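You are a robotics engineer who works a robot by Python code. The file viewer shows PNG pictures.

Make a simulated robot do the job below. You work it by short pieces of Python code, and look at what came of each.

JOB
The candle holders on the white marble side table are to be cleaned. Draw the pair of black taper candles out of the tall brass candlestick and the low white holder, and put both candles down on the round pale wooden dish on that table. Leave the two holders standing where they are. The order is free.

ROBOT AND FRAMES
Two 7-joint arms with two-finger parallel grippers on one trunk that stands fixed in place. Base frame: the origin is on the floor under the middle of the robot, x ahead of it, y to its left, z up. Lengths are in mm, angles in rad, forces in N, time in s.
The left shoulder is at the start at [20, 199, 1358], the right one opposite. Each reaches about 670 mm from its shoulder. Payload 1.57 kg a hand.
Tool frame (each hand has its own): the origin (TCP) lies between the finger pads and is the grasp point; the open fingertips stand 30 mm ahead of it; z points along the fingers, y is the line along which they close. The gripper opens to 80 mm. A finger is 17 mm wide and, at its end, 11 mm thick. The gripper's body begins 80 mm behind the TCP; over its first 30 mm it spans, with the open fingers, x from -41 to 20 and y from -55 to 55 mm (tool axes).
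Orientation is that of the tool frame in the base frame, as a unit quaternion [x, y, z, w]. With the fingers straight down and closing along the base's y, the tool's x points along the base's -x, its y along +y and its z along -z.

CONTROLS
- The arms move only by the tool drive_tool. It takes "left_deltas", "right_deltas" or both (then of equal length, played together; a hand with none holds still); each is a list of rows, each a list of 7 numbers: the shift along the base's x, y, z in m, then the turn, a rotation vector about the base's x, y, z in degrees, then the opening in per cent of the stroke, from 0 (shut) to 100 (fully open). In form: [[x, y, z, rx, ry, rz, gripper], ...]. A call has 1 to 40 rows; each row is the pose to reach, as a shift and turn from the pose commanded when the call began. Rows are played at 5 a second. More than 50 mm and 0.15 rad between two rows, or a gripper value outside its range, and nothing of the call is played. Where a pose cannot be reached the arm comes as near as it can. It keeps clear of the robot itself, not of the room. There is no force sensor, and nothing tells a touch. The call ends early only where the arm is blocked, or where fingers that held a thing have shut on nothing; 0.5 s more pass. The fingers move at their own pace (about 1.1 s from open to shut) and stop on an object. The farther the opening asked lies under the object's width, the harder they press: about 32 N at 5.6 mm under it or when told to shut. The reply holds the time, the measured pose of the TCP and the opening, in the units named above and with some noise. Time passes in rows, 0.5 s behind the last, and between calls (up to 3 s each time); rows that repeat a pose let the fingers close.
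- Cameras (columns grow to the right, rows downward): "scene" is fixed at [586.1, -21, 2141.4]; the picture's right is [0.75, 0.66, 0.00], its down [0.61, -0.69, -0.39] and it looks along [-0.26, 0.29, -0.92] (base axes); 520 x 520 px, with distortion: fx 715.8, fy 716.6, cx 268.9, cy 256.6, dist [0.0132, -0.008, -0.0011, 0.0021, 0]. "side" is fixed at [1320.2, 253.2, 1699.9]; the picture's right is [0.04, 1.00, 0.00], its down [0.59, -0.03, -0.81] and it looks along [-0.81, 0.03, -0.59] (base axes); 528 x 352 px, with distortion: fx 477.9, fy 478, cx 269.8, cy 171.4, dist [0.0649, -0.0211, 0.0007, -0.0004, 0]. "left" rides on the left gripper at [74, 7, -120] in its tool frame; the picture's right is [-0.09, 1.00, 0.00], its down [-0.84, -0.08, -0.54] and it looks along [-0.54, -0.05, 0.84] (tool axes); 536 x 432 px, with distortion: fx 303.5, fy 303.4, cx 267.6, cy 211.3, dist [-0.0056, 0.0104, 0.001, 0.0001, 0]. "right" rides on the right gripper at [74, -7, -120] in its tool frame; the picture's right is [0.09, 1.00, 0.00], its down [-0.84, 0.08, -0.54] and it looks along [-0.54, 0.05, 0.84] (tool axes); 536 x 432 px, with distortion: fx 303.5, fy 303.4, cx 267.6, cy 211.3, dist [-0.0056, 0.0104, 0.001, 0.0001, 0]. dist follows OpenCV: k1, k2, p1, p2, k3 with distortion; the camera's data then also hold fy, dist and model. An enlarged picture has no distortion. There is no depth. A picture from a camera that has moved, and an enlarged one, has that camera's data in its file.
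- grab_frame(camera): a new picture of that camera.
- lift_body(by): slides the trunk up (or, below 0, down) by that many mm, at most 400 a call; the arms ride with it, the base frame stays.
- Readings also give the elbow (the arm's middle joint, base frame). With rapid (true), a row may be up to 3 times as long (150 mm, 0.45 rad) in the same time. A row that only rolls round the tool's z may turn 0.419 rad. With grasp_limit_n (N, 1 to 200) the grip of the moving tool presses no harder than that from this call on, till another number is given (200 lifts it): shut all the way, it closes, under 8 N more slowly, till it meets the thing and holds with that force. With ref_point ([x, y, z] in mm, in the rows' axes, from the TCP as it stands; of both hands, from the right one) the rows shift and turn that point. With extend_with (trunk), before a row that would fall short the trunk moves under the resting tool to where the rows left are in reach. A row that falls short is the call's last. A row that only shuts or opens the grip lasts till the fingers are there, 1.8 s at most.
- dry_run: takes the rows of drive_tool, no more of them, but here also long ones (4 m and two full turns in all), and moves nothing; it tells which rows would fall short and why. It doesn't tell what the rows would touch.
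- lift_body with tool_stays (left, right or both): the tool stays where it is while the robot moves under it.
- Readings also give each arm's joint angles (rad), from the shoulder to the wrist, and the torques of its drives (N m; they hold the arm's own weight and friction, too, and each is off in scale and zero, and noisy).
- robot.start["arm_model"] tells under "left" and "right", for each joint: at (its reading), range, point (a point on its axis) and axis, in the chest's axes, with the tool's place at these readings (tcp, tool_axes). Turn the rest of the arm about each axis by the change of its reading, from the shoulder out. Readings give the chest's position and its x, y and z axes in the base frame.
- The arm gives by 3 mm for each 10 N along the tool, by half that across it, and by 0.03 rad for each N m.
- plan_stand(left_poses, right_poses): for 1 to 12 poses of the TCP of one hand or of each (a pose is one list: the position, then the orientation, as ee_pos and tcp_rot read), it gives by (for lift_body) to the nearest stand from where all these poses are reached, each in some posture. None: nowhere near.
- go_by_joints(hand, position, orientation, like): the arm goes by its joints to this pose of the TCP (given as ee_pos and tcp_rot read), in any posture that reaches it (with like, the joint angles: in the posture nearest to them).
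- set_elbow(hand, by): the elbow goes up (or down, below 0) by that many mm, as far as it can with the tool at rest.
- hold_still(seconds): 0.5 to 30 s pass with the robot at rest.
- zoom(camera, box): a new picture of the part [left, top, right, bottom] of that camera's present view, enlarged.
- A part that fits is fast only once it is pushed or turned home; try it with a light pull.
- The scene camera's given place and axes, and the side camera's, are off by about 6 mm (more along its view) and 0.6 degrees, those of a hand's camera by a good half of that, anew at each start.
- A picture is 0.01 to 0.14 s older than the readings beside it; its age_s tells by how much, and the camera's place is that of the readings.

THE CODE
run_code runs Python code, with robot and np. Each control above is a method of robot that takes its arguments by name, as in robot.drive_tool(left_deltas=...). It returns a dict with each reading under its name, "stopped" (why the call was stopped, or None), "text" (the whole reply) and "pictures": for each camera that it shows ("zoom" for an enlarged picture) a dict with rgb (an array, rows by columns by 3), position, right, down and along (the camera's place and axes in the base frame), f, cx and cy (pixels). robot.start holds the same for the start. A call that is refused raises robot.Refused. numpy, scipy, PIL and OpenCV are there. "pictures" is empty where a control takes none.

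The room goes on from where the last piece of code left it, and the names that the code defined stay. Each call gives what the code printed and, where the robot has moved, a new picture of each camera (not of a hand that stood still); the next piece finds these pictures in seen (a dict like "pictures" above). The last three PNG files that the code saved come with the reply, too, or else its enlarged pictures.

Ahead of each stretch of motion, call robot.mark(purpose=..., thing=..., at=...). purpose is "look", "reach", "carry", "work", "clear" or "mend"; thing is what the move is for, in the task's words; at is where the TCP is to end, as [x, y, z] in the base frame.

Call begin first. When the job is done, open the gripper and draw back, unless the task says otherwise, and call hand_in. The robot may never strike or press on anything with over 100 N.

Request:
begin()

```text
The code runs in /workdir/runs/start0.
t: 0.0
left_ee_pos: [320.3, 346.3, 1203.6]
left_tcp_rot: [0.0, 1.0, 0.0, 0.0]
left_gripper_width: 79.8
left_joint angles: [1.079, 1.155, -0.695, 1.728, 1.431, -2.011, 0.457]
left_joint torques: [8.39, 2.41, 5.49, -0.11, 0.12, 0.07, -0.02]
left_elbow: [127.7, 409.7, 1321.1]
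right_ee_pos: [348.5, 8.1, 1235.4]
right_tcp_rot: [0.0, 1.0, 0.0, 0.0]
right_gripper_width: 80.1
right_joint angles: [1.604, 0.037, -1.237, 1.3, -1.63, 1.902, -1.883]
right_joint torques: [9.03, 0.32, 3.18, 0.66, -0.01, -0.05, 0.02]
right_elbow: [261.0, -181.9, 1372.6]
trunk travel left (down, up): [-733.0, 507.0]
chest position: [-0.1, -0.7, 1357.2]
chest axes: [[1.0, 0.0, 0.0], [0.0, 1.0, 0.0], [0.0, 0.0, 1.0]]
at 0 s; pictures: scene, right, left, side
```

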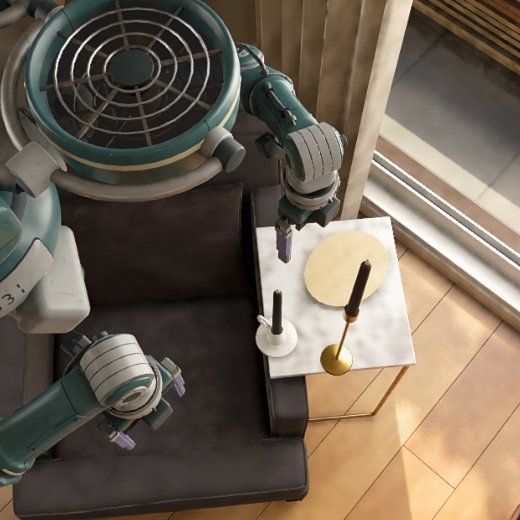

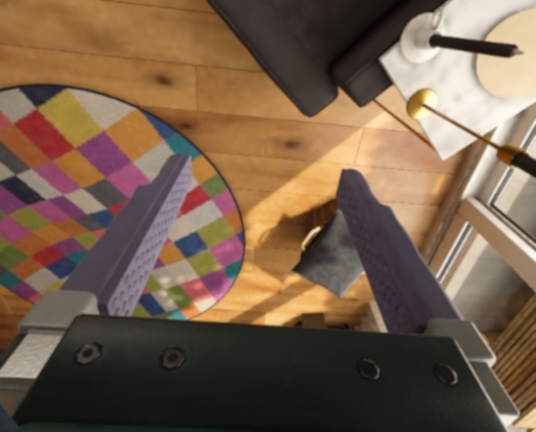

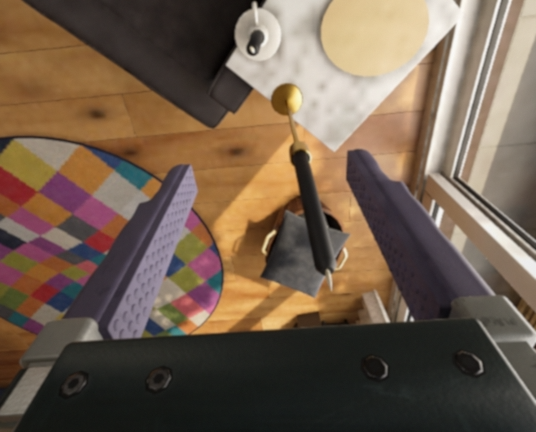

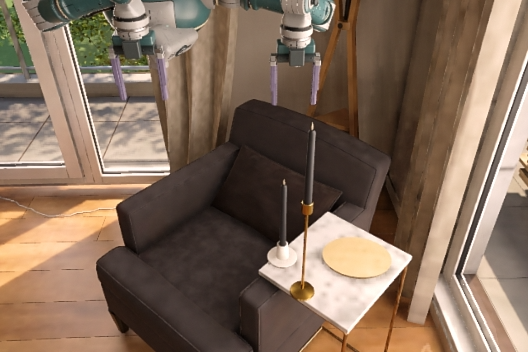

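```python
import numpy as np, json
from PIL import Image
s=robot.start
print(s.keys())
print(s['arm_model'])
for k,p in s['pictures'].items():
    print(k,{a:(b if a!='rgb' else b.shape) for a,b in p.items()})
z1=robot.zoom(camera='scene',box=[235,205,425,395])
z2=robot.zoom(camera='side',box=[230,110,440,340])
z3=robot.zoom(camera='left',box=[200,0,480,300])
for z in (z1,z2,z3):
    p=z['pictures']['zoom']
    print({a:(b if a!='rgb' else b.shape) for a,b in p.items()})
```

```text
dict_keys(['stopped', 'text', 't', 'left_ee_pos', 'left_tcp_rot', 'left_gripper_width', 'left_joint angles', 'left_joint torques', 'left_elbow', 'right_ee_pos', 'right_tcp_rot', 'right_gripper_width', 'right_joint angles', 'right_joint torques', 'right_elbow', 'trunk travel left (down, up)', 'chest position', 'chest axes', 'pictures', 'arm_model'])
{'left': {'at': [1.07792, 1.15488, -0.69412, 1.72857, 1.43117, -2.0101, 0.45658], 'range': [[-1.15192, 2.96706], [-0.40143, 2.56563], [-2.56563, 2.56563], [0.03491, 2.51327], [-2.86234, 2.86234], [-2.00713, 2.00713], [-3.00197, 3.00197]], 'point': [[20.0, 137.8, 0.0], [20.0, 198.9, 0.0], [45.5, 264.6, -13.7], [128.2, 411.0, -35.2], [198.4, 405.4, -8.5], [320.4, 345.5, 55.4], [320.4, 345.5, 0.4]], 'axis': [[0.0, -1.0, 0.0], [0.4732, 0.0, 0.881], [-0.356, -0.9147, 0.1912], [0.3167, -0.3106, -0.8962], [-0.8123, 0.399, -0.4253], [-0.4409, -0.8976, 0.0], [0.0, 0.0, 1.0]], 'slides': [False, False, False, False, False, False, False], 'tcp': [320.4, 345.5, -154.6], 'tool_axes': [[-1.0, -0.0001, 0.0], [-0.0001, 1.0, 0.0], [0.0, 0.0, -1.0]]}, 'right': {'at': [1.60466, 0.03752, -1.23744, 1.29992, -1.62926, 1.90223, -1.88321], 'range': [[-1.15192, 2.96706], [-0.40143, 2.56563], [-2.56563, 2.56563], [0.03491, 2.51327], [-2.86234, 2.86234], [-2.00713, 2.00713],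 [-3.00197, 3.00197]], 'point': [[20.0, -137.8, 0.0], [20.0, -198.9, 0.0], [91.7, -201.6, 2.4], [259.5, -183.2, 16.7], [305.1, -127.1, 38.3], [348.7, 8.0, 87.1], [348.7, 8.0, 32.1]], 'axis': [[0.0, -1.0, 0.0], [0.0339, 0.0, -0.9994], [0.9987, -0.0374, 0.0339], [-0.0443, -0.327, 0.944], [0.2906, 0.8998, 0.3254], [-0.9516, 0.3074, -0.0001], [0.0001, -0.0001, -1.0]], 'slides': [False, False, False, False, False, False, False], 'tcp': [348.8, 7.9, -122.9], 'tool_axes': [[-1.0, 0.0001, -0.0001], [0.0001, 1.0, -0.0001], [0.0001, -0.0001, -1.0]]}}
scene {'position': array([ 586.1,  -21. , 2141.4]), 'right': array([0.7479, 0.6639, 0.    ]), 'down': array([ 0.6117, -0.6891, -0.3885]), 'along': array([-0.2579,  0.2906, -0.9214]), 'f': 715.8, 'cx': 268.9, 'cy': 256.6, 'fy': 716.6, 'dist': array([ 0.0132, -0.008 , -0.0011,  0.0021,  0.    ]), 'model': 'radial', 'age_s': 0.039, 'rgb': (520, 520, 3)}
right {'position': array([ 274.5,    2.5, 1354.4]), 'right': array([-9.210e-02,  9.958e-01,  5.000e-04]), 'down': array([0.837 , 0.0772, 0.5417]), 'along': array([ 0.5393,  0.0503, -0.8406]), 'f': 303.5, 'cx': 267.6, 'cy': 211.3, 'fy': 303.4, 'dist': array([-0.0056,  0.0104,  0.001 ,  0.0001,  0.    ]), 'model': 'radial', 'age_s': 0.042, 'rgb': (432, 536, 3)}
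left {'position': array([ 247.1,  351.8, 1323. ]), 'right': array([ 9.340e-02,  9.957e-01, -9.000e-04]), 'down': array([ 0.8368, -0.078 ,  0.5418]), 'along': array([ 0.5394, -0.0514, -0.8404]), 'f': 303.5, 'cx': 267.6, 'cy': 211.3, 'fy': 303.4, 'dist': array([-0.0056,  0.0104,  0.001 ,  0.0001,  0.    ]), 'model': 'radial', 'age_s': 0.039, 'rgb': (432, 536, 3)}
side {'position': array([1320.2,  253.2, 1699.9]), 'right': array([0.0431, 0.9991, 0.    ]), 'down': array([ 0.5875, -0.0254, -0.8089]), 'along': array([-0.8081,  0.0349, -0.588 ]), 'f': 477.9, 'cx': 269.8, 'cy': 171.4, 'fy': 478.0, 'dist': array([ 0.0649, -0.0211,  0.0007, -0.0004,  0.    ]), 'model': 'radial', 'age_s': 0.041, 'rgb': (352, 528, 3)}
{'position': array([ 586.1,  -21. , 2141.4]), 'right': array([0.7479, 0.6639, 0.    ]), 'down': array([ 0.6117, -0.6891, -0.3885]), 'along': array([-0.2579,  0.2906, -0.9214]), 'f': 1960.8, 'cx': 93.0, 'cy': 141.0, 'age_s': 0.039, 'rgb': (520, 520, 3)}
{'position': array([1320.2,  253.2, 1699.9]), 'right': array([0.0431, 0.9991, 0.    ]), 'down': array([ 0.5875, -0.0254, -0.8089]), 'along': array([-0.8081,  0.0349, -0.588 ]), 'f': 740.9, 'cx': 163.9, 'cy': 95.0, 'age_s': 0.041, 'rgb': (354, 528, 3)}
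{'position': array([ 247.1,  351.8, 1323. ]), 'right': array([ 9.340e-02,  9.957e-01, -9.000e-04]), 'down': array([ 0.8368, -0.078 ,  0.5418]), 'along': array([ 0.5394, -0.0514, -0.8404]), 'f': 438.3, 'cx': 163.4, 'cy': 305.8, 'age_s': 0.039, 'rgb': (434, 536, 3)}
at 0 s; pictures: 002_zoom.png, 003_zoom.png, 004_zoom.png
```

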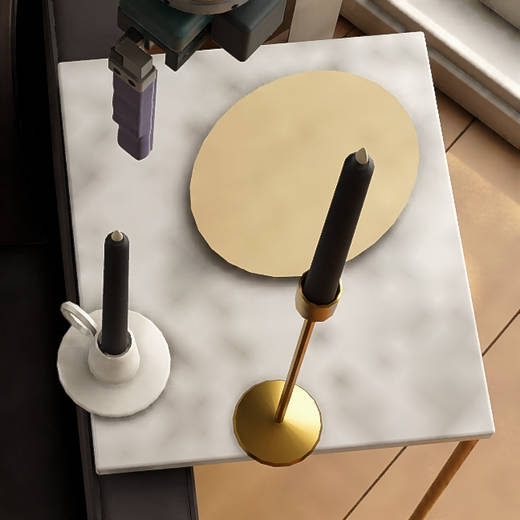

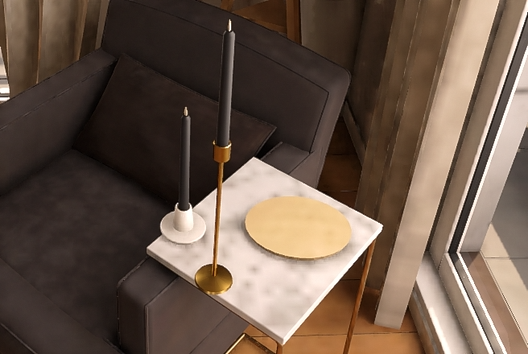

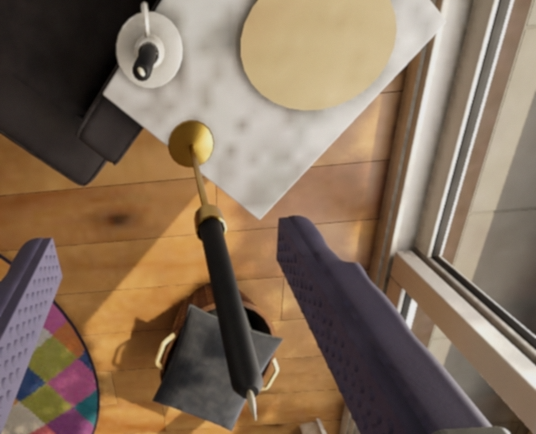

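```python
import cv2
def ray(p,u,v):
    if 'dist' in p and p.get('dist') is not None:
        K=np.array([[p['f'],0,p['cx']],[0,p.get('fy',p['f']),p['cy']],[0,0,1.]])
        x,y=cv2.undistortPoints(np.array([[[u,v]]],float),K,np.array(p['dist'],float))[0,0]
    else:
        x=(u-p['cx'])/p['f']; y=(v-p['cy'])/p['f']
    d=np.array(p['right'])*x+np.array(p['down'])*y+np.array(p['along'])
    return np.array(p['position'],float), d/np.linalg.norm(d)
def proj(p,X):
    X=np.atleast_2d(np.array(X,float))-np.array(p['position'])
    c=np.stack([X@np.array(p['right']),X@np.array(p['down']),X@np.array(p['along'])],1)
    if 'dist' in p and p.get('dist') is not None:
        K=np.array([[p['f'],0,p['cx']],[0,p.get('fy',p['f']),p['cy']],[0,0,1.]])
        return cv2.projectPoints(c,np.zeros(3),np.zeros(3),K,np.array(p['dist'],float))[0][:,0]
    return np.stack([p['cx']+p['f']*c[:,0]/c[:,2],p['cy']+p['f']*c[:,1]/c[:,2]],1)
def tri(rs):
    A=np.zeros((3,3));b=np.zeros(3)
    for o,d in rs:
        M=np.eye(3)-np.outer(d,d);A+=M;b+=M@o
    X=np.linalg.solve(A,b)
    return X,[float(np.linalg.norm(np.cross(X-o,d))) for o,d in rs]
def onz(r,z):
    o,d=r; return o+d*(z-o[2])/d[2]
def Z(cam,box,name=None,up=1):
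    p=robot.zoom(camera=cam,box=box)['pictures']['zoom']
    if name:
        im=Image.fromarray(p['rgb'])
        if up!=1: im=im.resize((im.width*up,im.height*up),Image.LANCZOS)
        im.save(name)
    return p
np.set_printoptions(precision=2,suppress=True)
A1=z1['pictures']['zoom'];A2=z2['pictures']['zoom'];A3=z3['pictures']['zoom']
S1=Z('side',[235,115,385,220],'s1.png',2)
S2=Z('side',[220,172,370,277],'s2.png',2)
S3=Z('side',[255,205,420,340],'s3.png',2)
```

```text
at 0 s; pictures: s1.png, s2.png, s3.png
```

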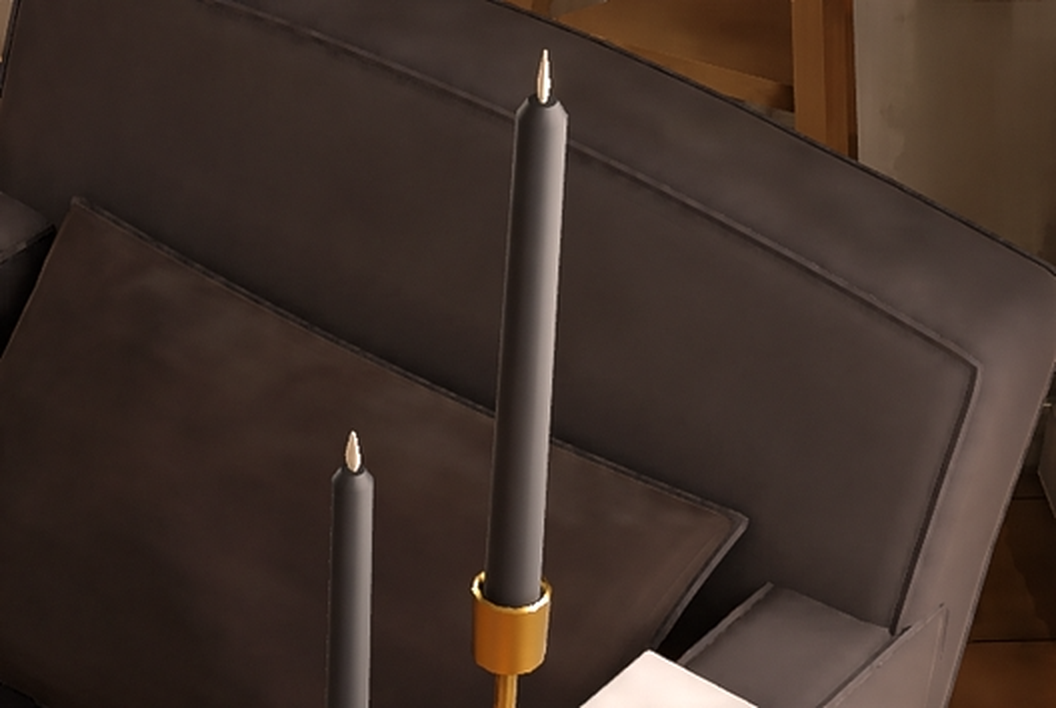

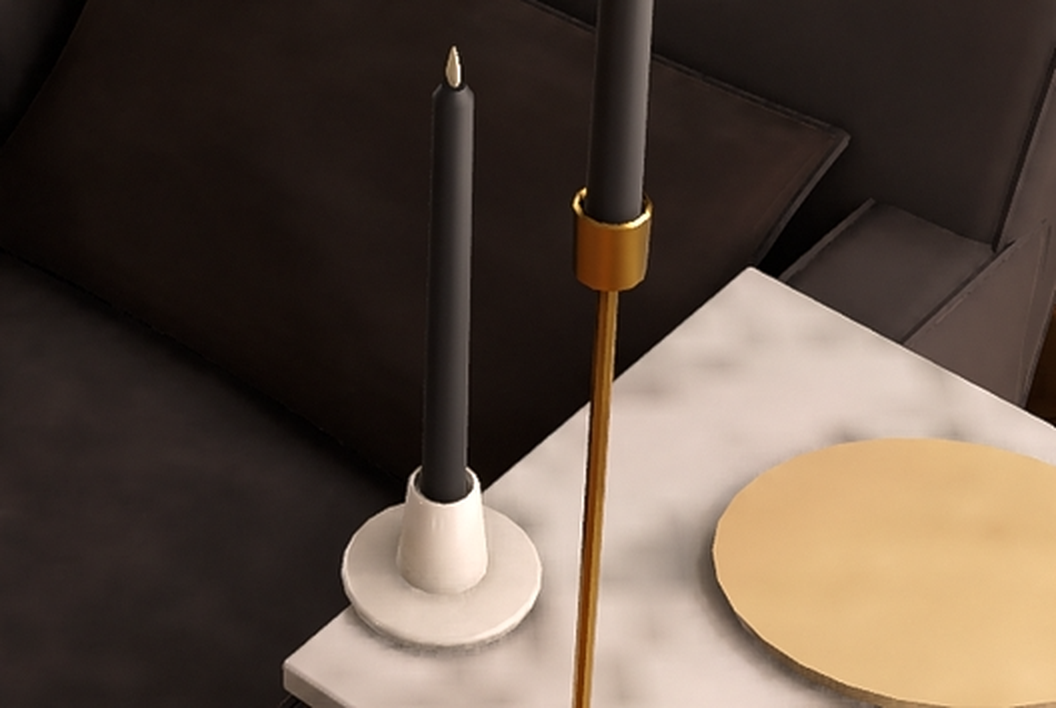

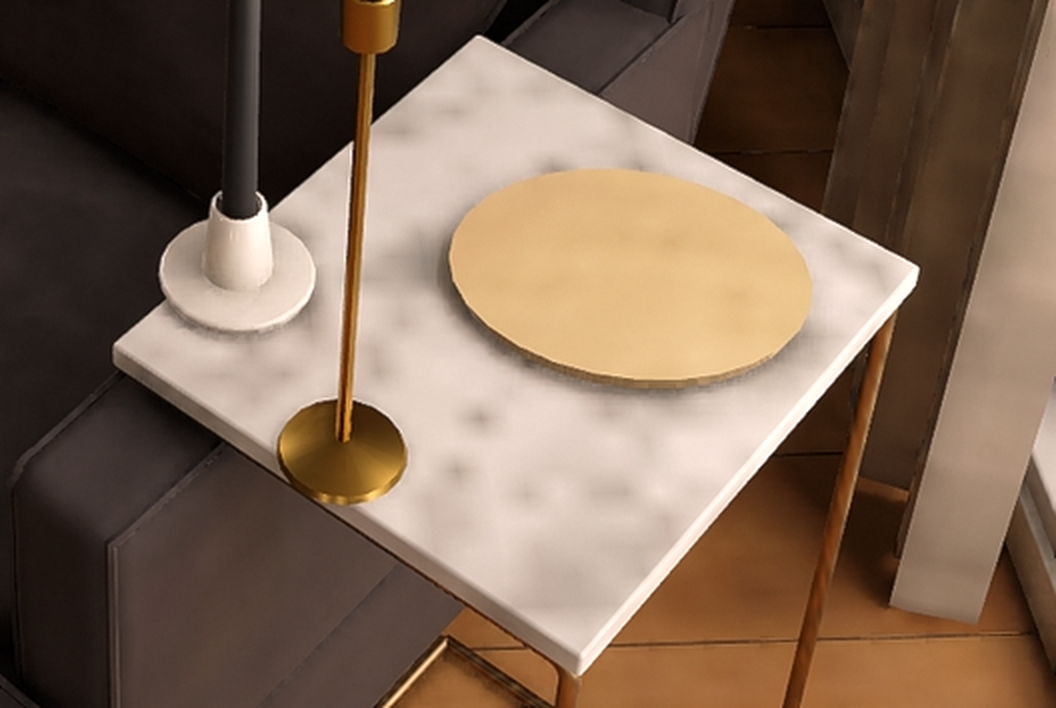

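```python
C1=Z('scene',[300,250,400,380],'c1.png',2)
C2=Z('scene',[240,280,330,385],'c2.png',2)
C3=Z('scene',[295,215,400,320],'c3.png',2)
```

```text
at 0 s; pictures: c1.png, c2.png, c3.png
```

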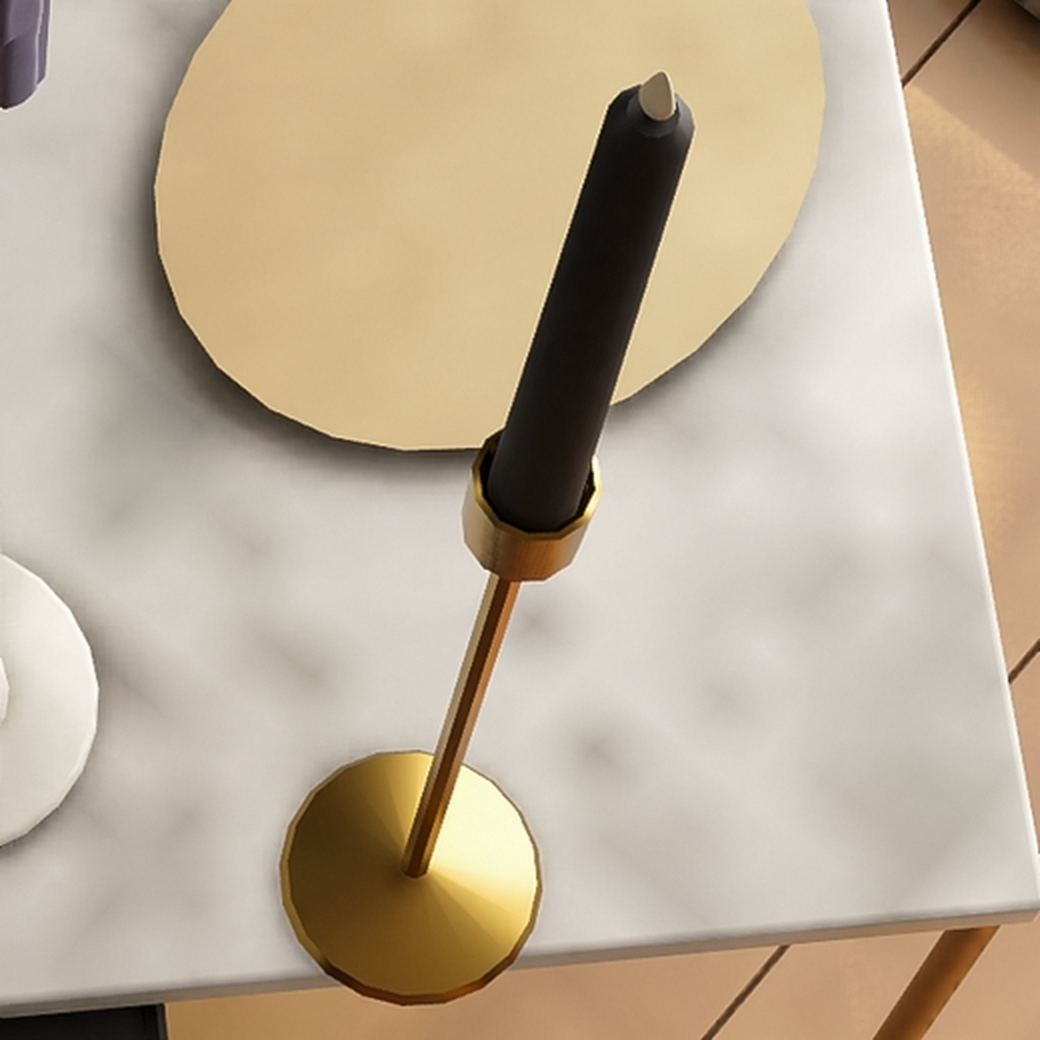

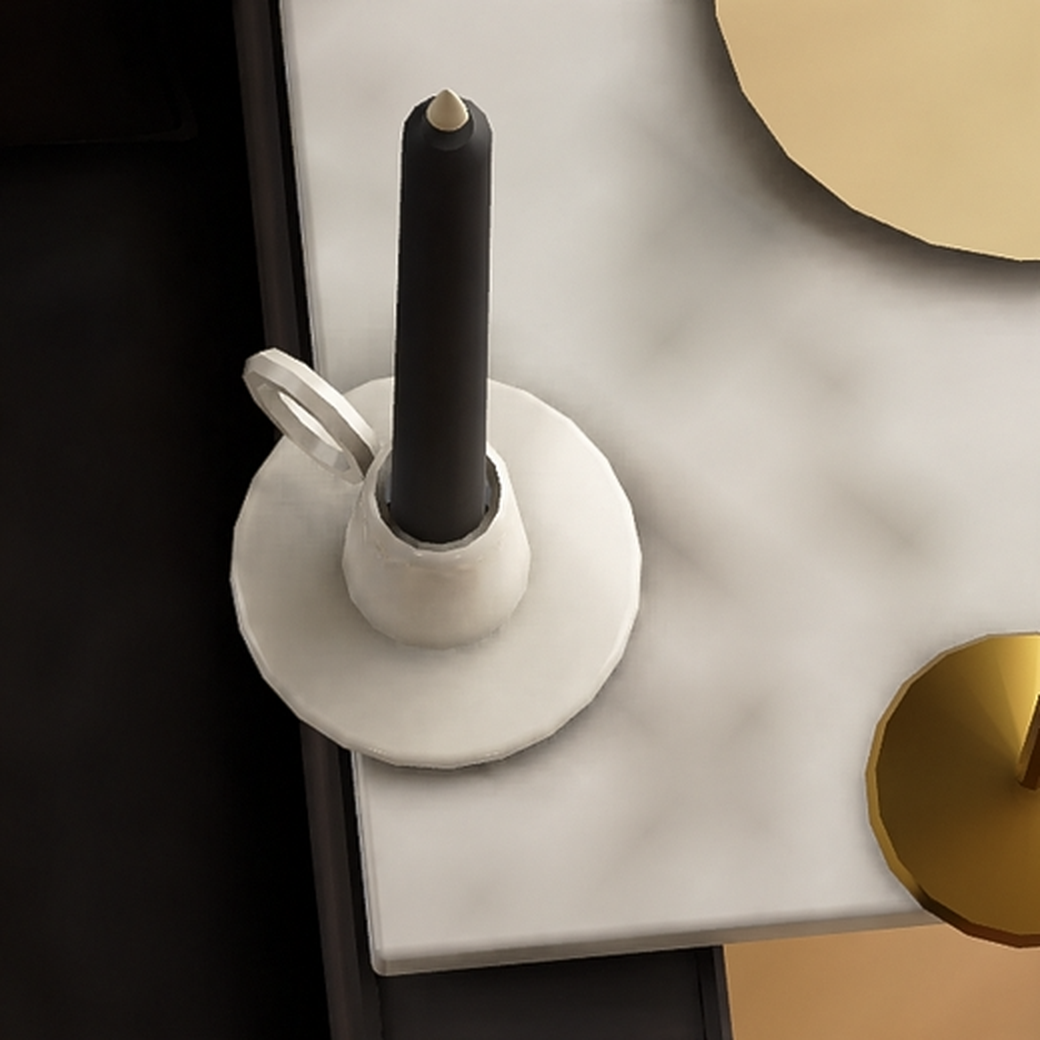

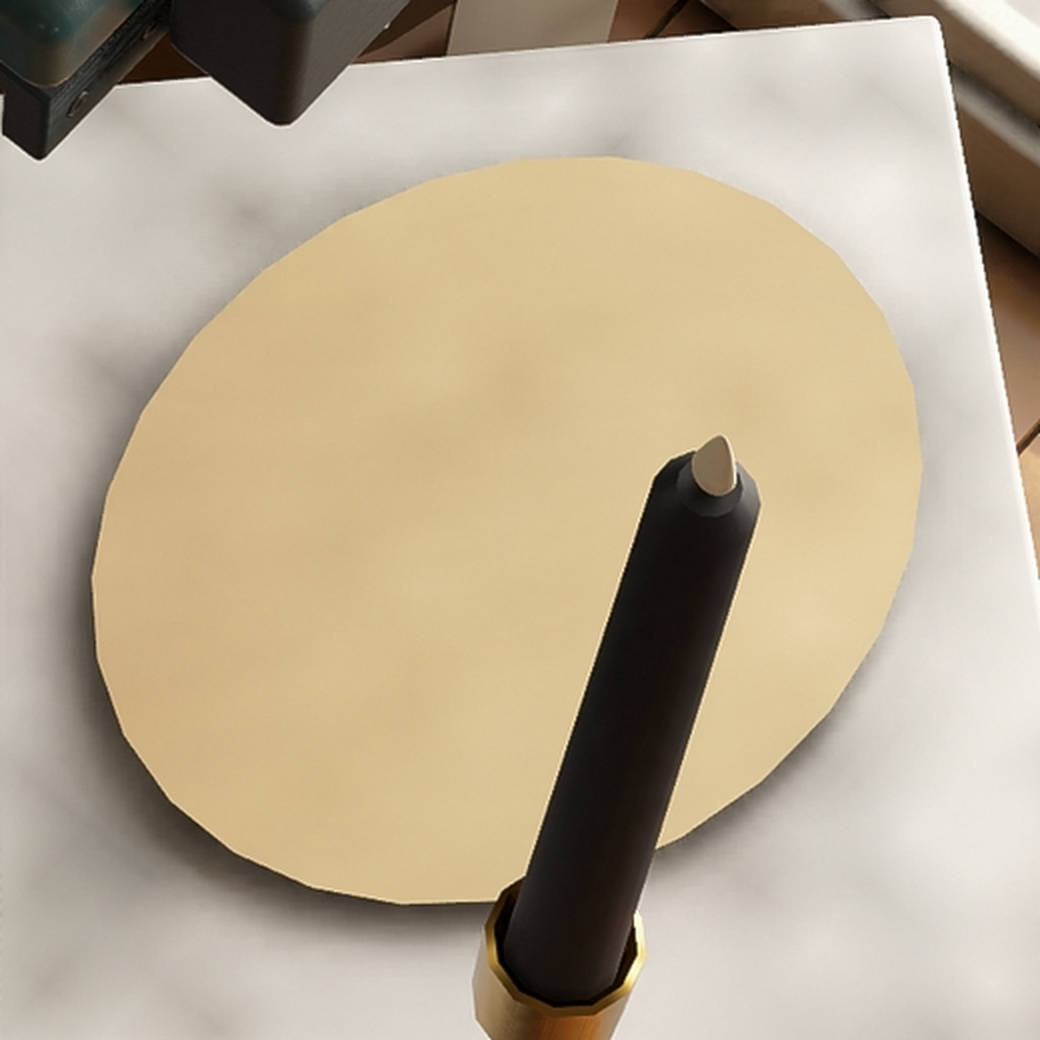

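```python
L1=Z('left',[215,0,470,160],'l1.png',2)
L2=Z('left',[240,70,380,300],'l2.png',2)
R1=Z('right',[370,0,536,180],'r1.png',2)
```

```text
at 0 s; pictures: l1.png, l2.png, r1.png
```

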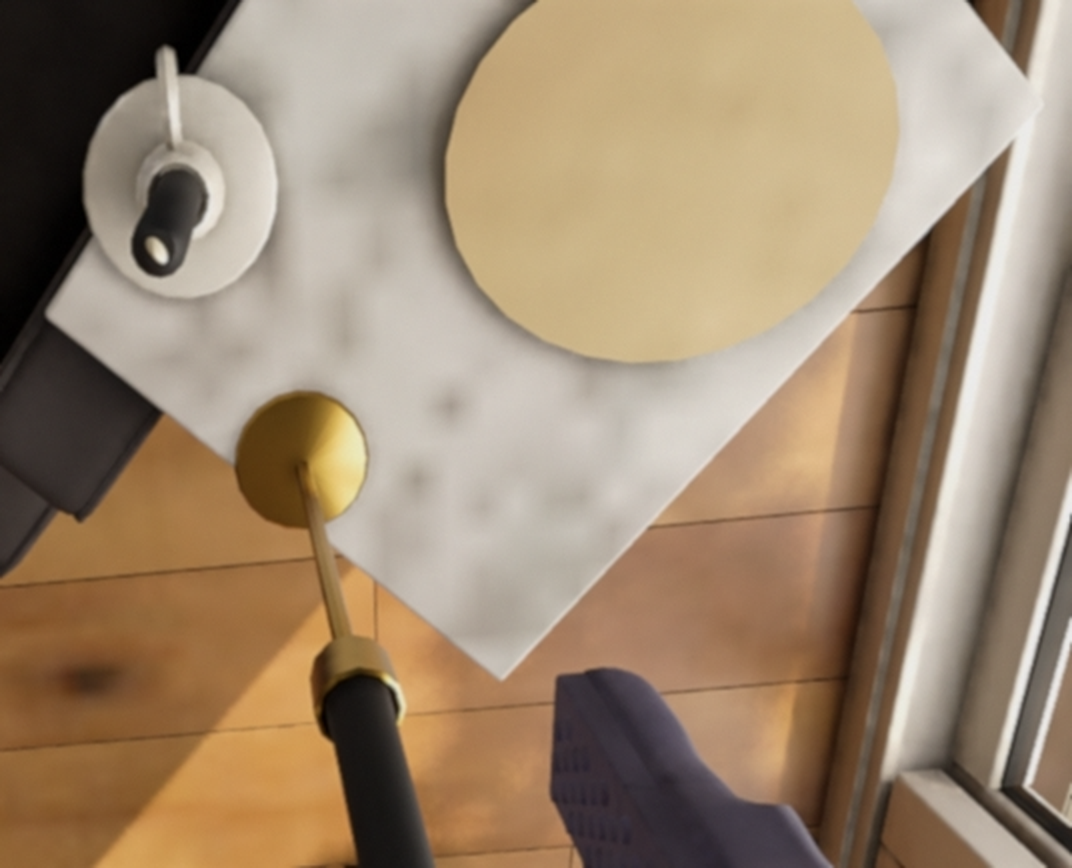

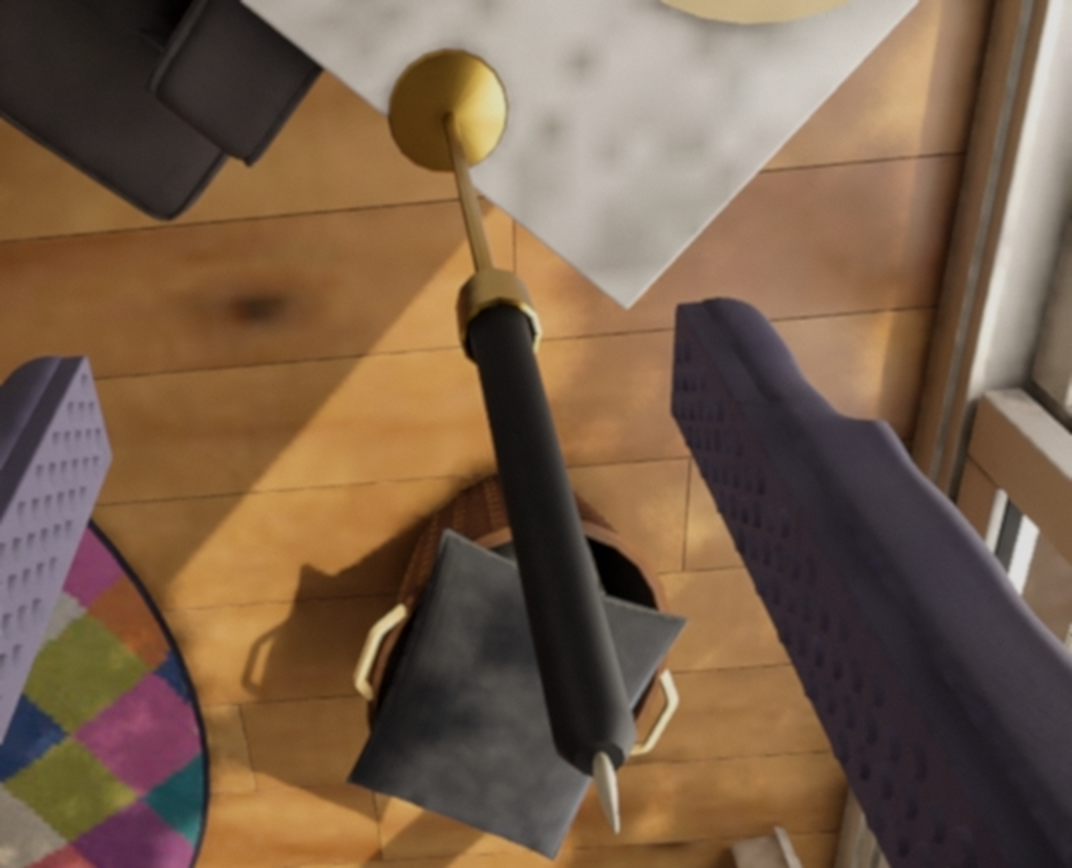

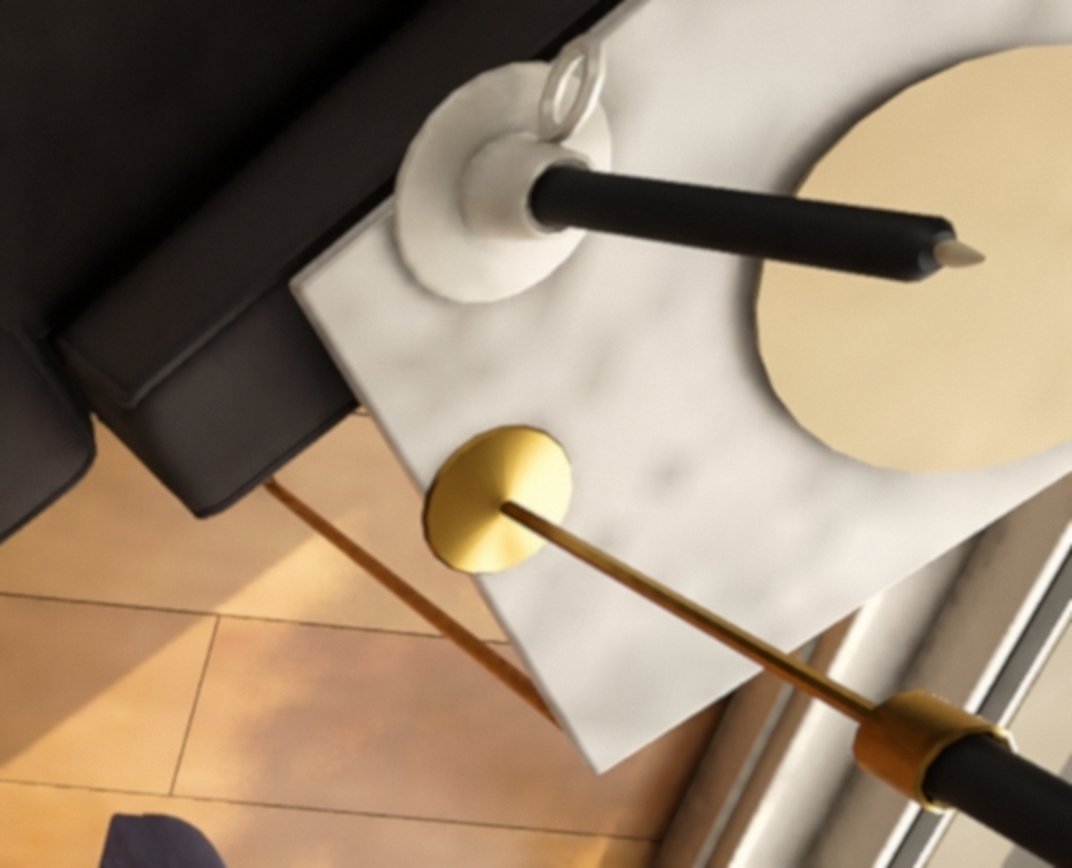

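```python
from scipy.optimize import least_squares
from scipy.spatial.transform import Rotation as Rot
def h(p,u,v,s=2): return (p,(u+0.5)/s-0.5,(v+0.5)/s-0.5)
obs={
'tipA':[('side',h(S1,546,49)),('scene',h(C1,662,71)),('left',h(L2,617,833))],
'tipB':[('side',h(S2,454,45)),('scene',h(C2,447,89)),('left',h(L1,152,250)),('right',h(R1,986,259))],
'topA':[('side',h(S1,543,101)),('scene',h(C1,655,113)),('left',h(L2,600,757))],
'topB':[('side',h(S2,454,87)),('scene',h(C2,447,125)),('right',h(R1,938,250))],
'sockA':[('side',h(S1,511,590)),('scene',h(C1,537,483)),('left',h(L2,503,335)),('right',h(R1,966,768))],
'sockB':[('side',h(S2,444,483)),('scene',h(C2,437,492)),('right',h(R1,565,195))],
'baseA':[('side',h(S3,344,438)),('scene',h(C1,414,871)),('left',h(L1,303,466)),('right',h(R1,506,507))],
'c_near':[('side',h(S3,581,658)),('left',h(L1,501,680)),('right',h(R1,600,771)),('scene',h(A1,494,431,1))],
'c_w':[('side',h(S3,113,347)),('left',h(L1,46,314)),('right',h(R1,295,284)),('scene',h(C2,374,959))],
'c_e':[('side',h(S3,920,268)),('left',h(L1,1045,105)),('scene',h(C3,938,17))],
'c_far':[('side',h(S3,480,35)),('scene',h(A1,59,62,1))],
}
for k,o in obs.items():
    X,e=tri([ray(*a) for c,a in o]); print(k,X,np.round(e,1))
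cams=['scene','side','left','right']
sig={'scene':(6,0.6),'side':(6,0.6),'left':(3,0.35),'right':(3,0.35)}
def corr(p,c):
    q=dict(p); R=Rot.from_rotvec(c[3:]).as_matrix()
    q['position']=np.array(p['position'])+c[:3]
    for k in ('right','down','along'): q[k]=R@np.array(p[k])
    return q
names=list(obs)
def res(x):
    cc={c:x[6*i:6*i+6] for i,c in enumerate(cams)}
    P={n:x[24+3*i:27+3*i] for i,n in enumerate(names)}
    r=[]
    for c in cams:
        r+=list(cc[c][:3]/sig[c][0]*1.3)+list(cc[c][3:]/np.radians(sig[c][1])*1.3)
    for n in names:
        for c,(p,u,v) in obs[n]:
            o,d=ray(corr(p,cc[c]),u,v)
            r+=list(np.cross(P[n]-o,d)/0.8)
    zs=[P[n][2] for n in names if n.startswith('c_')]
    r+=list((np.array(zs)-np.mean(zs))/0.7)
    r+=list((P['sockA'][:2]-P['baseA'][:2])/1.0)
    return np.array(r)
x0=np.concatenate([np.zeros(24)]+[tri([ray(*a) for c,a in obs[n]])[0] for n in names])
sol=least_squares(res,x0,x_scale=np.array(([1]*3+[1e-3]*3)*4+[1]*(3*len(names))))
CC={c:sol.x[6*i:6*i+6] for i,c in enumerate(cams)}
P={n:sol.x[24+3*i:27+3*i] for i,n in enumerate(names)}
print(sol.cost)
for c in cams: print(c,CC[c][:3],np.degrees(CC[c][3:]))
for n in names: print(n,P[n], [round(float(np.linalg.norm(np.cross(P[n]-ray(corr(p,CC[c]),u,v)[0],ray(corr(p,CC[c]),u,v)[1]))),1) for c,(p,u,v) in obs[n]])
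```

```text
tipA [ 421.2   382.36 1170.21] [5.  4.8 2.7]
tipB [285.96 331.6  917.64] [ 5.9 11.8  8.1  1.9]
topA [ 421.32  382.61 1150.25] [5.2 5.3 3.4]
topB [289.81 332.43 899.45] [5.3 9.1 5.7]
sockA [417.93 382.43 940.55] [ 5.  10.5  5.1  3.1]
sockB [290.72 331.33 678.38] [ 5.7 11.1  7. ]
baseA [417.12 380.93 622.24] [ 7.  14.3  8.1  2.6]
c_near [551.41 490.42 609.19] [ 5.4  6.3  3.3 12.5]
c_w [333.15 256.61 608.56] [ 7.3  7.9  2.5 14. ]
c_e [290.49 736.46 606.92] [ 5.4  9.1 13. ]
c_far [ 90.59 498.88 627.36] [6.6 6.6]
12.167054854425595
scene [-3.34 -0.76 -0.45] [ 0.19  0.62 -0.01]
side [0.36 0.03 3.86] [0.01 0.06 0.35]
left [ 2.44 -0.53 -1.65] [ 0.1  -0.09  0.04]
right [-1.7   0.71  0.79] [-0.05  0.04  0.06]
tipA [ 412.13  380.45 1175.39] [0.3, 0.3, 0.3]
tipB [281.55 329.83 924.04] [0.6, 0.5, 0.9, 0.8]
topA [ 412.62  380.71 1155.77] [0.1, 0.2, 0.1]
topB [281.62 330.69 903.26] [0.1, 0.2, 0.2]
sockA [411.78 380.2  946.96] [0.4, 0.4, 0.9, 0.2]
sockB [281.45 330.34 681.04] [0.5, 0.8, 1.1]
baseA [411.24 379.64 629.56] [0.7, 1.0, 0.7, 0.3]
c_near [544.26 488.6  616.26] [0.6, 0.5, 0.3, 0.7]
c_w [328.03 255.9  615.9 ] [0.5, 0.3, 1.0, 0.4]
c_e [284.22 732.9  616.15] [0.1, 0.1, 0.2]
c_far [ 66.42 502.11 616.27] [0.3, 0.2]
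at 0 s; pictures: none, as the robot has not moved
```

```python
def cp(p,c): return corr(p,CC[c])
def dishmask(p):
    rgb=p['rgb'].astype(float)
    hsv=cv2.cvtColor(p['rgb'],cv2.COLOR_RGB2HSV)
    return hsv
def contour(p,seed,sth=60,vth=140):
    hsv=cv2.cvtColor(cv2.GaussianBlur(p['rgb'],(3,3),0),cv2.COLOR_RGB2HSV)
    m=((hsv[...,1]>sth)&(hsv[...,2]>vth)&(hsv[...,0]>13)&(hsv[...,0]<30)).astype(np.uint8)
    m=cv2.morphologyEx(m,cv2.MORPH_OPEN,np.ones((5,5),np.uint8))
    n,l=cv2.connectedComponents(m)
    m=(l==l[seed[1],seed[0]]).astype(np.uint8)
    c=max(cv2.findContours(m,cv2.RETR_EXTERNAL,cv2.CHAIN_APPROX_NONE)[0],key=len)[:,0]
    return c
cs={'side':(S3,contour(S3,(315,135))),'scene':(C3,contour(C3,(200,250))),'left':(L1,contour(L1,(330,80))),'right':(R1,contour(R1,(460,190)))}
import matplotlib
```

```text
Traceback (most recent call last):
  File "code6", line 16, in <module>
    import matplotlib
ModuleNotFoundError: No module named 'matplotlib'
at 0 s; pictures: none, as the robot has not moved
```

```python
ims=[]
for zz in (622,630,638):
    img=np.full((700,700,3),255,np.uint8)
    for (c,(p,ct)),col in zip(cs.items(),[(255,0,0),(0,160,0),(0,0,255),(0,0,0)]):
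        q=cp(p,c)
        pts=np.array([onz(ray(q,u,v),zz) for u,v in ct])
        for X in pts:
            cv2.circle(img,(int((X[1]-390)*2),int((X[0]-110)*2)),0,col,-1)
        if c in('side','scene'):
            print(zz,c,cv2.fitEllipse(pts[:,:2].astype(np.float32)))
    ims.append(img)
Image.fromarray(np.hstack(ims)).save('d.png')
```

```text
622 side ((285.697509765625, 560.3739624023438), (172.1417999267578, 210.74679565429688), 167.92872619628906)
622 scene ((285.23736572265625, 559.2422485351562), (158.71588134765625, 208.5975341796875), 173.8778076171875)
630 side ((293.3507080078125, 558.1024780273438), (170.86874389648438, 209.18824768066406), 167.92872619628906)
630 scene ((286.8043212890625, 556.182373046875), (157.87998962402344, 207.49887084960938), 173.87782287597656)
638 side ((301.00390625, 555.8310546875), (169.59568786621094, 207.62969970703125), 167.92872619628906)
638 scene ((288.3713684082031, 553.122314453125), (157.04403686523438, 206.40023803710938), 173.87782287597656)
at 0 s; pictures: none, as the robot has not moved
```

View /workdir/runs/start0/d.png

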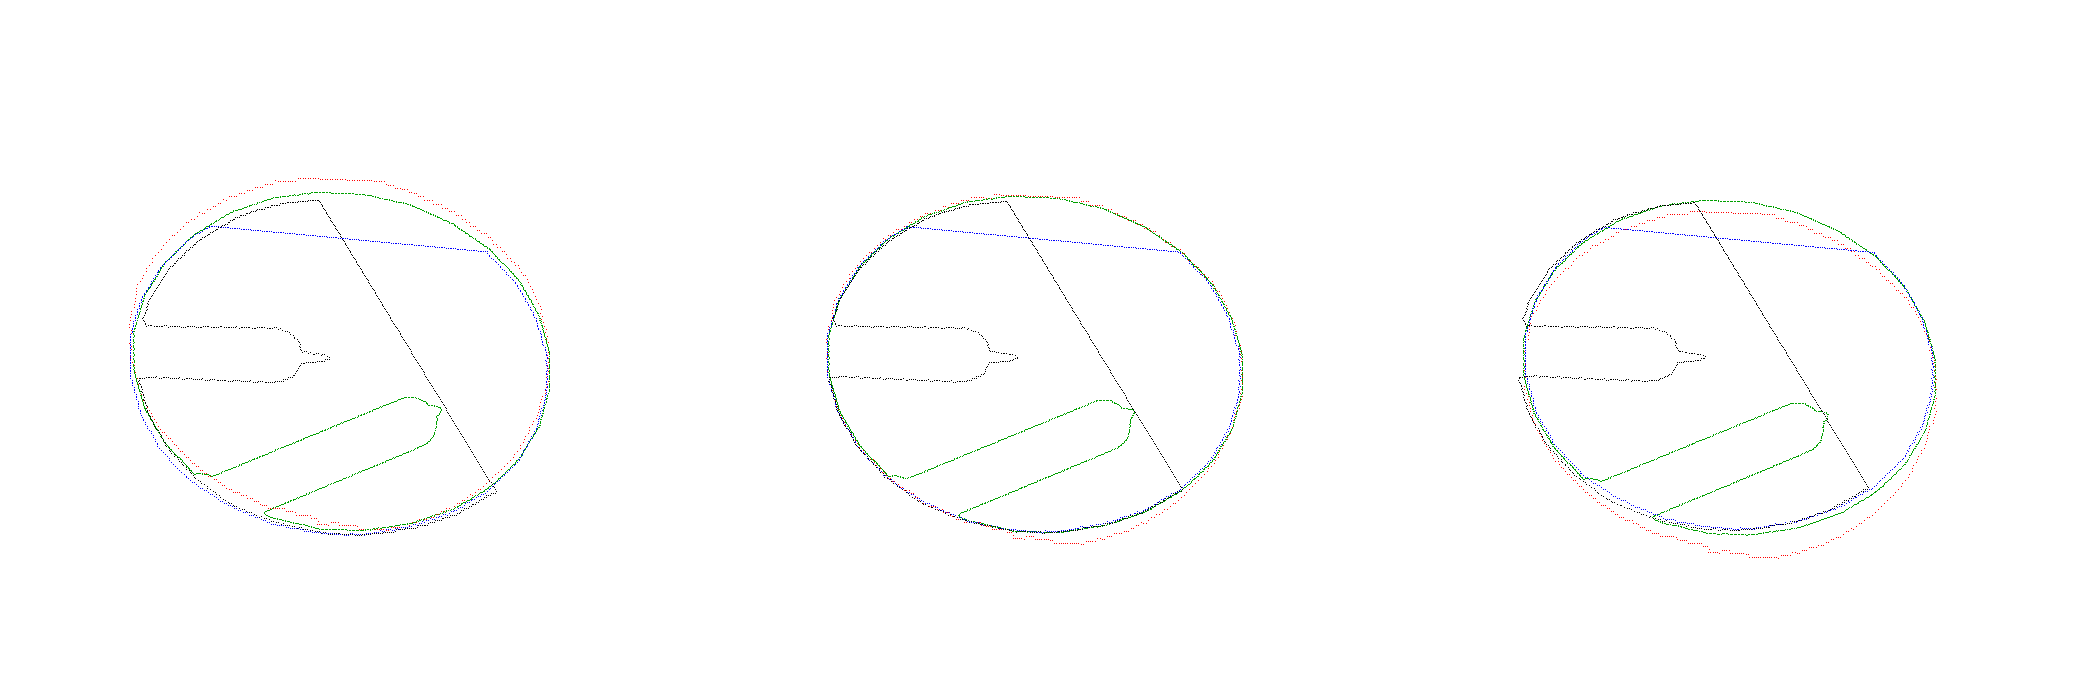

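```python
S4=Z('side',[40,0,400,240],'s4.png',2)
C4=Z('scene',[0,0,400,400],'c4.png',2)
S5=Z('side',[60,80,440,352],'s5.png',2)
```

```text
at 0 s; pictures: s4.png, c4.png, s5.png
```

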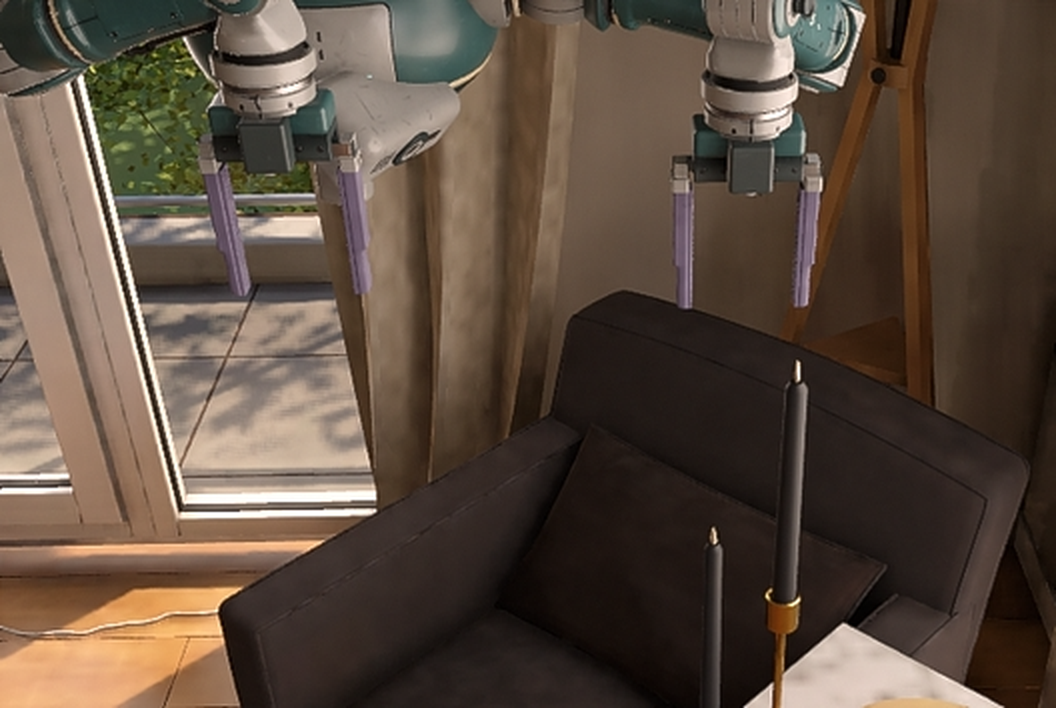

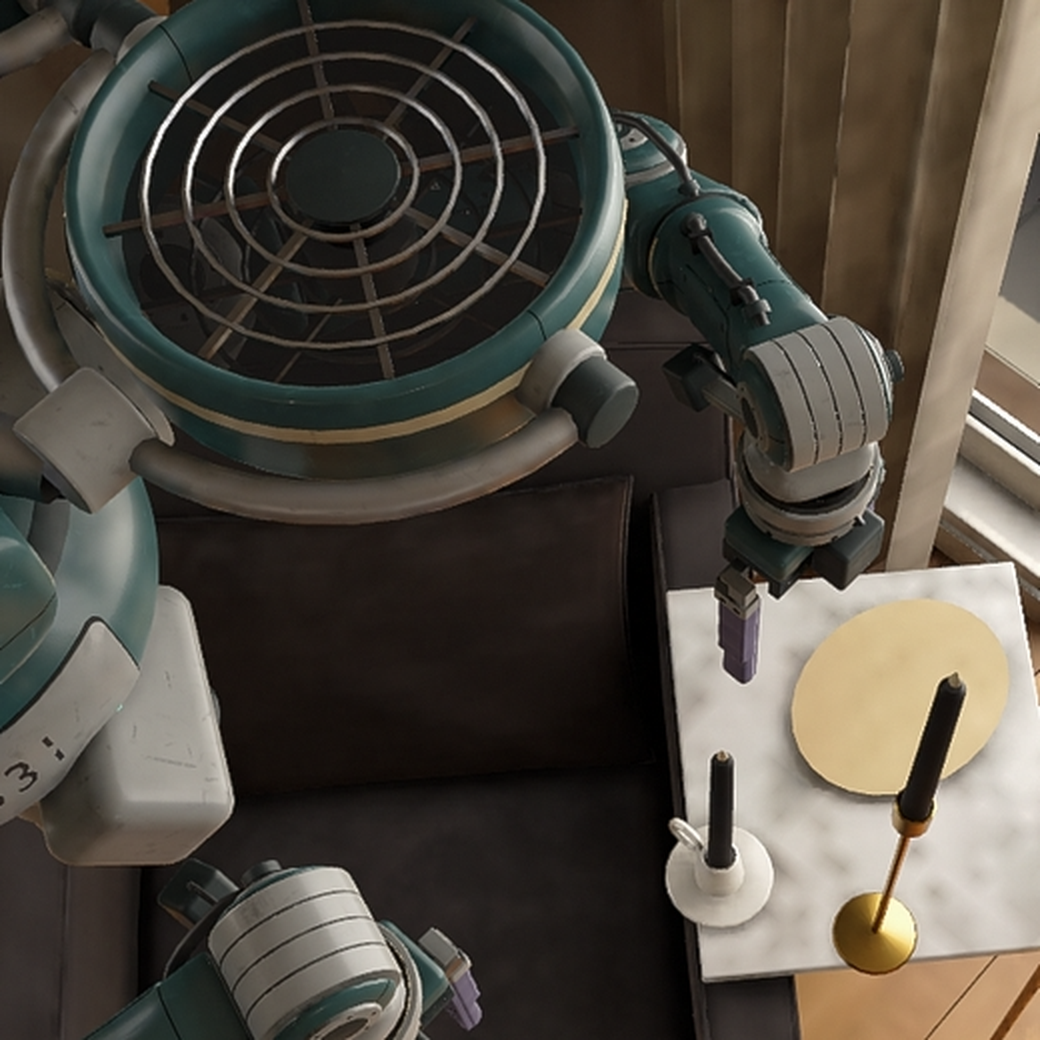

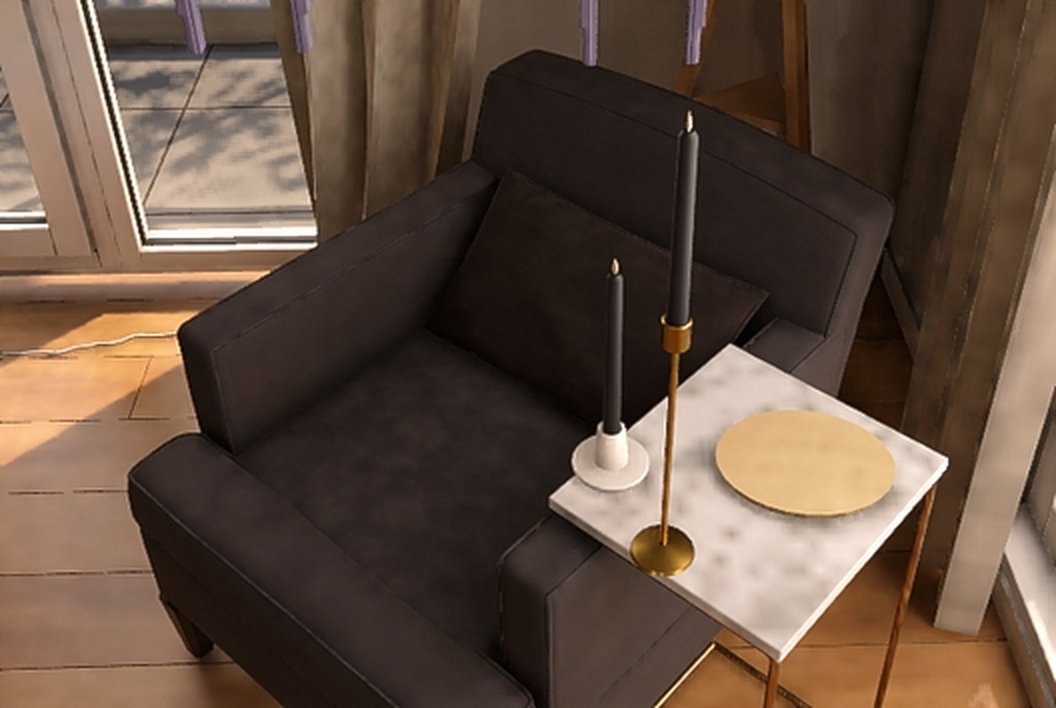

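```python
def rr(p,c,u,v): 
    a=h(p,u,v); return ray(cp(p,c),a[1],a[2])
def onx(r,x): o,d=r; return o+d*(x-o[0])/d[0]
print('box corner',tri([rr(S4,'side',458,95),rr(C4,'scene',185,590)]),tri([rr(S4,'side',458,95),rr(C4,'scene',230,800)]))
for x in (150,100,0,-100): print('body bottom',onx(rr(S4,'side',345,205),x), onx(rr(S4,'side',390,170),x))
print('cushion corner',tri([rr(S4,'side',886,567),rr(C4,'scene',632,477)]))
print('arm rear inner',tri([rr(S4,'side',895,595),rr(C4,'scene',652,494)]))
for z in (750,800,850): print('back top',onz(rr(S4,'side',1025,462),z),onz(rr(S4,'side',625,291),z),onz(rr(S4,'side',572,320),z))
print('far arm',onz(rr(S4,'side',222,608),560),onz(rr(S4,'side',555,420),560))
print('curtain foot',onz(rr(S5,'side',937,625),20),onz(rr(S5,'side',978,632),20),onz(rr(S5,'side',905,560),20))
print('curtain edge scene',[onz(rr(C4,'scene',890,565),z) for z in (0,200,400)])
# widths
def wid(p,c,a,b,X):
    q=cp(p,c); dep=(X-q['position'])@q['along']; return np.hypot(a[0]-b[0],a[1]-b[1])/2/q['f']*dep
print('A dia',wid(S1,'side',(514,125),(568,128),P['topA']),wid(S1,'side',(486,570),(542,573),P['sockA']))
print('B dia',wid(S2,'side',(433,110),(475,110),P['topB']),wid(S2,'side',(422,465),(467,465),P['sockB']))
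print('A dia',wid(C1,'scene',(607,112),(694,135),P['topA']),wid(C1,'scene',(491,468),(587,495),P['sockA']), 'sock inner',wid(C1,'scene',(480,470),(593,497),P['sockA']))
print('B dia',wid(C2,'scene',(402,135),(493,137),P['topB']),wid(C2,'scene',(391,490),(485,492),P['sockB']), 'sock inner',wid(C2,'scene',(375,492),(501,492),P['sockB']))
print('cup bottom',onx(rr(S1,'side',508,675),412+15), onx(rr(S1,'side',510,608),412+15))
print('white cone bottom',onx(rr(S2,'side',443,594),281.5+25),onx(rr(S2,'side',443,642),281.5+57))
am=s['arm_model']
def fk(side,q,chest=np.array([0,0,0.])):
    m=am[side]; R=np.eye(3); t=np.zeros(3); pts=[]
    for i in range(7):
        p=np.array(m['point'][i]); a=np.array(m['axis'][i]); a=a/np.linalg.norm(a)
        pts.append(R@p+t)
        Ri=Rot.from_rotvec(a*(q[i]-m['at'][i])).as_matrix()
        t=R@(p-Ri@p)+t; R=R@Ri
    return R@np.array(m['tcp'])+t+chest, R@np.array(m['tool_axes']).T, np.array(pts)+chest
pp=np.array(am['left']['point']); print(np.linalg.norm(pp[3]-pp[1]),np.linalg.norm(pp[5]-pp[3]))
for q4 in (0.035,0.3,0.5,1,1.5,2,2.5):
    q=np.array(am['left']['at']);q[3]=q4; pts=fk('left',q)[2]; print(q4,np.linalg.norm(pts[5]-pts[1]))
```

```text
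box corner (array([  96.83,  111.64, 1265.37]), [0.9918347766792156, 0.991834776679099]) (array([ 203.93,   84.8 , 1295.23]), [38.60016000633244, 38.60016000633247])
body bottom [ 150.      9.56 1186.99] [ 150.     52.51 1218.71]
body bottom [ 100.     -0.85 1164.91] [ 100.     43.94 1197.99]
body bottom [   0.    -21.67 1120.77] [   0.     26.79 1156.55]
body bottom [-100.    -42.48 1076.62] [-100.      9.64 1115.12]
cushion corner (array([-37.42, 567.68, 616.9 ]), [0.1829336046485476, 0.1829336046487405])
arm rear inner (array([-24.79, 580.  , 582.31]), [0.2227991861904728, 0.22279918619037786])
back top [-65.72 727.37 750.  ] [-523.61  253.49  750.  ] [-439.06  178.55  750.  ]
back top [  6.95 702.51 800.  ] [-426.93  253.47  800.  ] [-346.82  182.46  800.  ]
back top [ 79.62 677.65 850.  ] [-330.25  253.46  850.  ] [-254.57  186.38  850.  ]
far arm [ -57.   -258.32  560.  ] [-478.74  144.47  560.  ]
curtain foot [ 76.13 876.01  20.  ] [ 91.79 937.89  20.  ] [-56.16 857.2   20.  ]
curtain edge scene [array([ 46.7 , 930.53,   0.  ]), array([ 96.78, 841.57, 200.  ]), array([146.86, 752.61, 400.  ])]
A dia 17.757004969278977 20.553760344886634
B dia 17.037170551959925 20.07014843647249
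A dia 16.763243609189136 21.91172359329066 sock inner 25.52753374845888
B dia 16.93720721440513 20.19761098392077 sock inner 27.067267551341892
cup bottom [427.   378.44 919.11] [427.   377.7  951.21]
white cone bottom [306.5  328.87 636.08] [338.5  326.95 639.68]
240.6921062270219 222.3498369686832
0.035 460.90804548298695
0.3 462.7359800673762
0.5 458.7490161751373
1 428.96130812564616
1.5 372.56122186147144
2 293.0884354992846
2.5 195.59325832866205
at 0 s; pictures: none, as the robot has not moved
```

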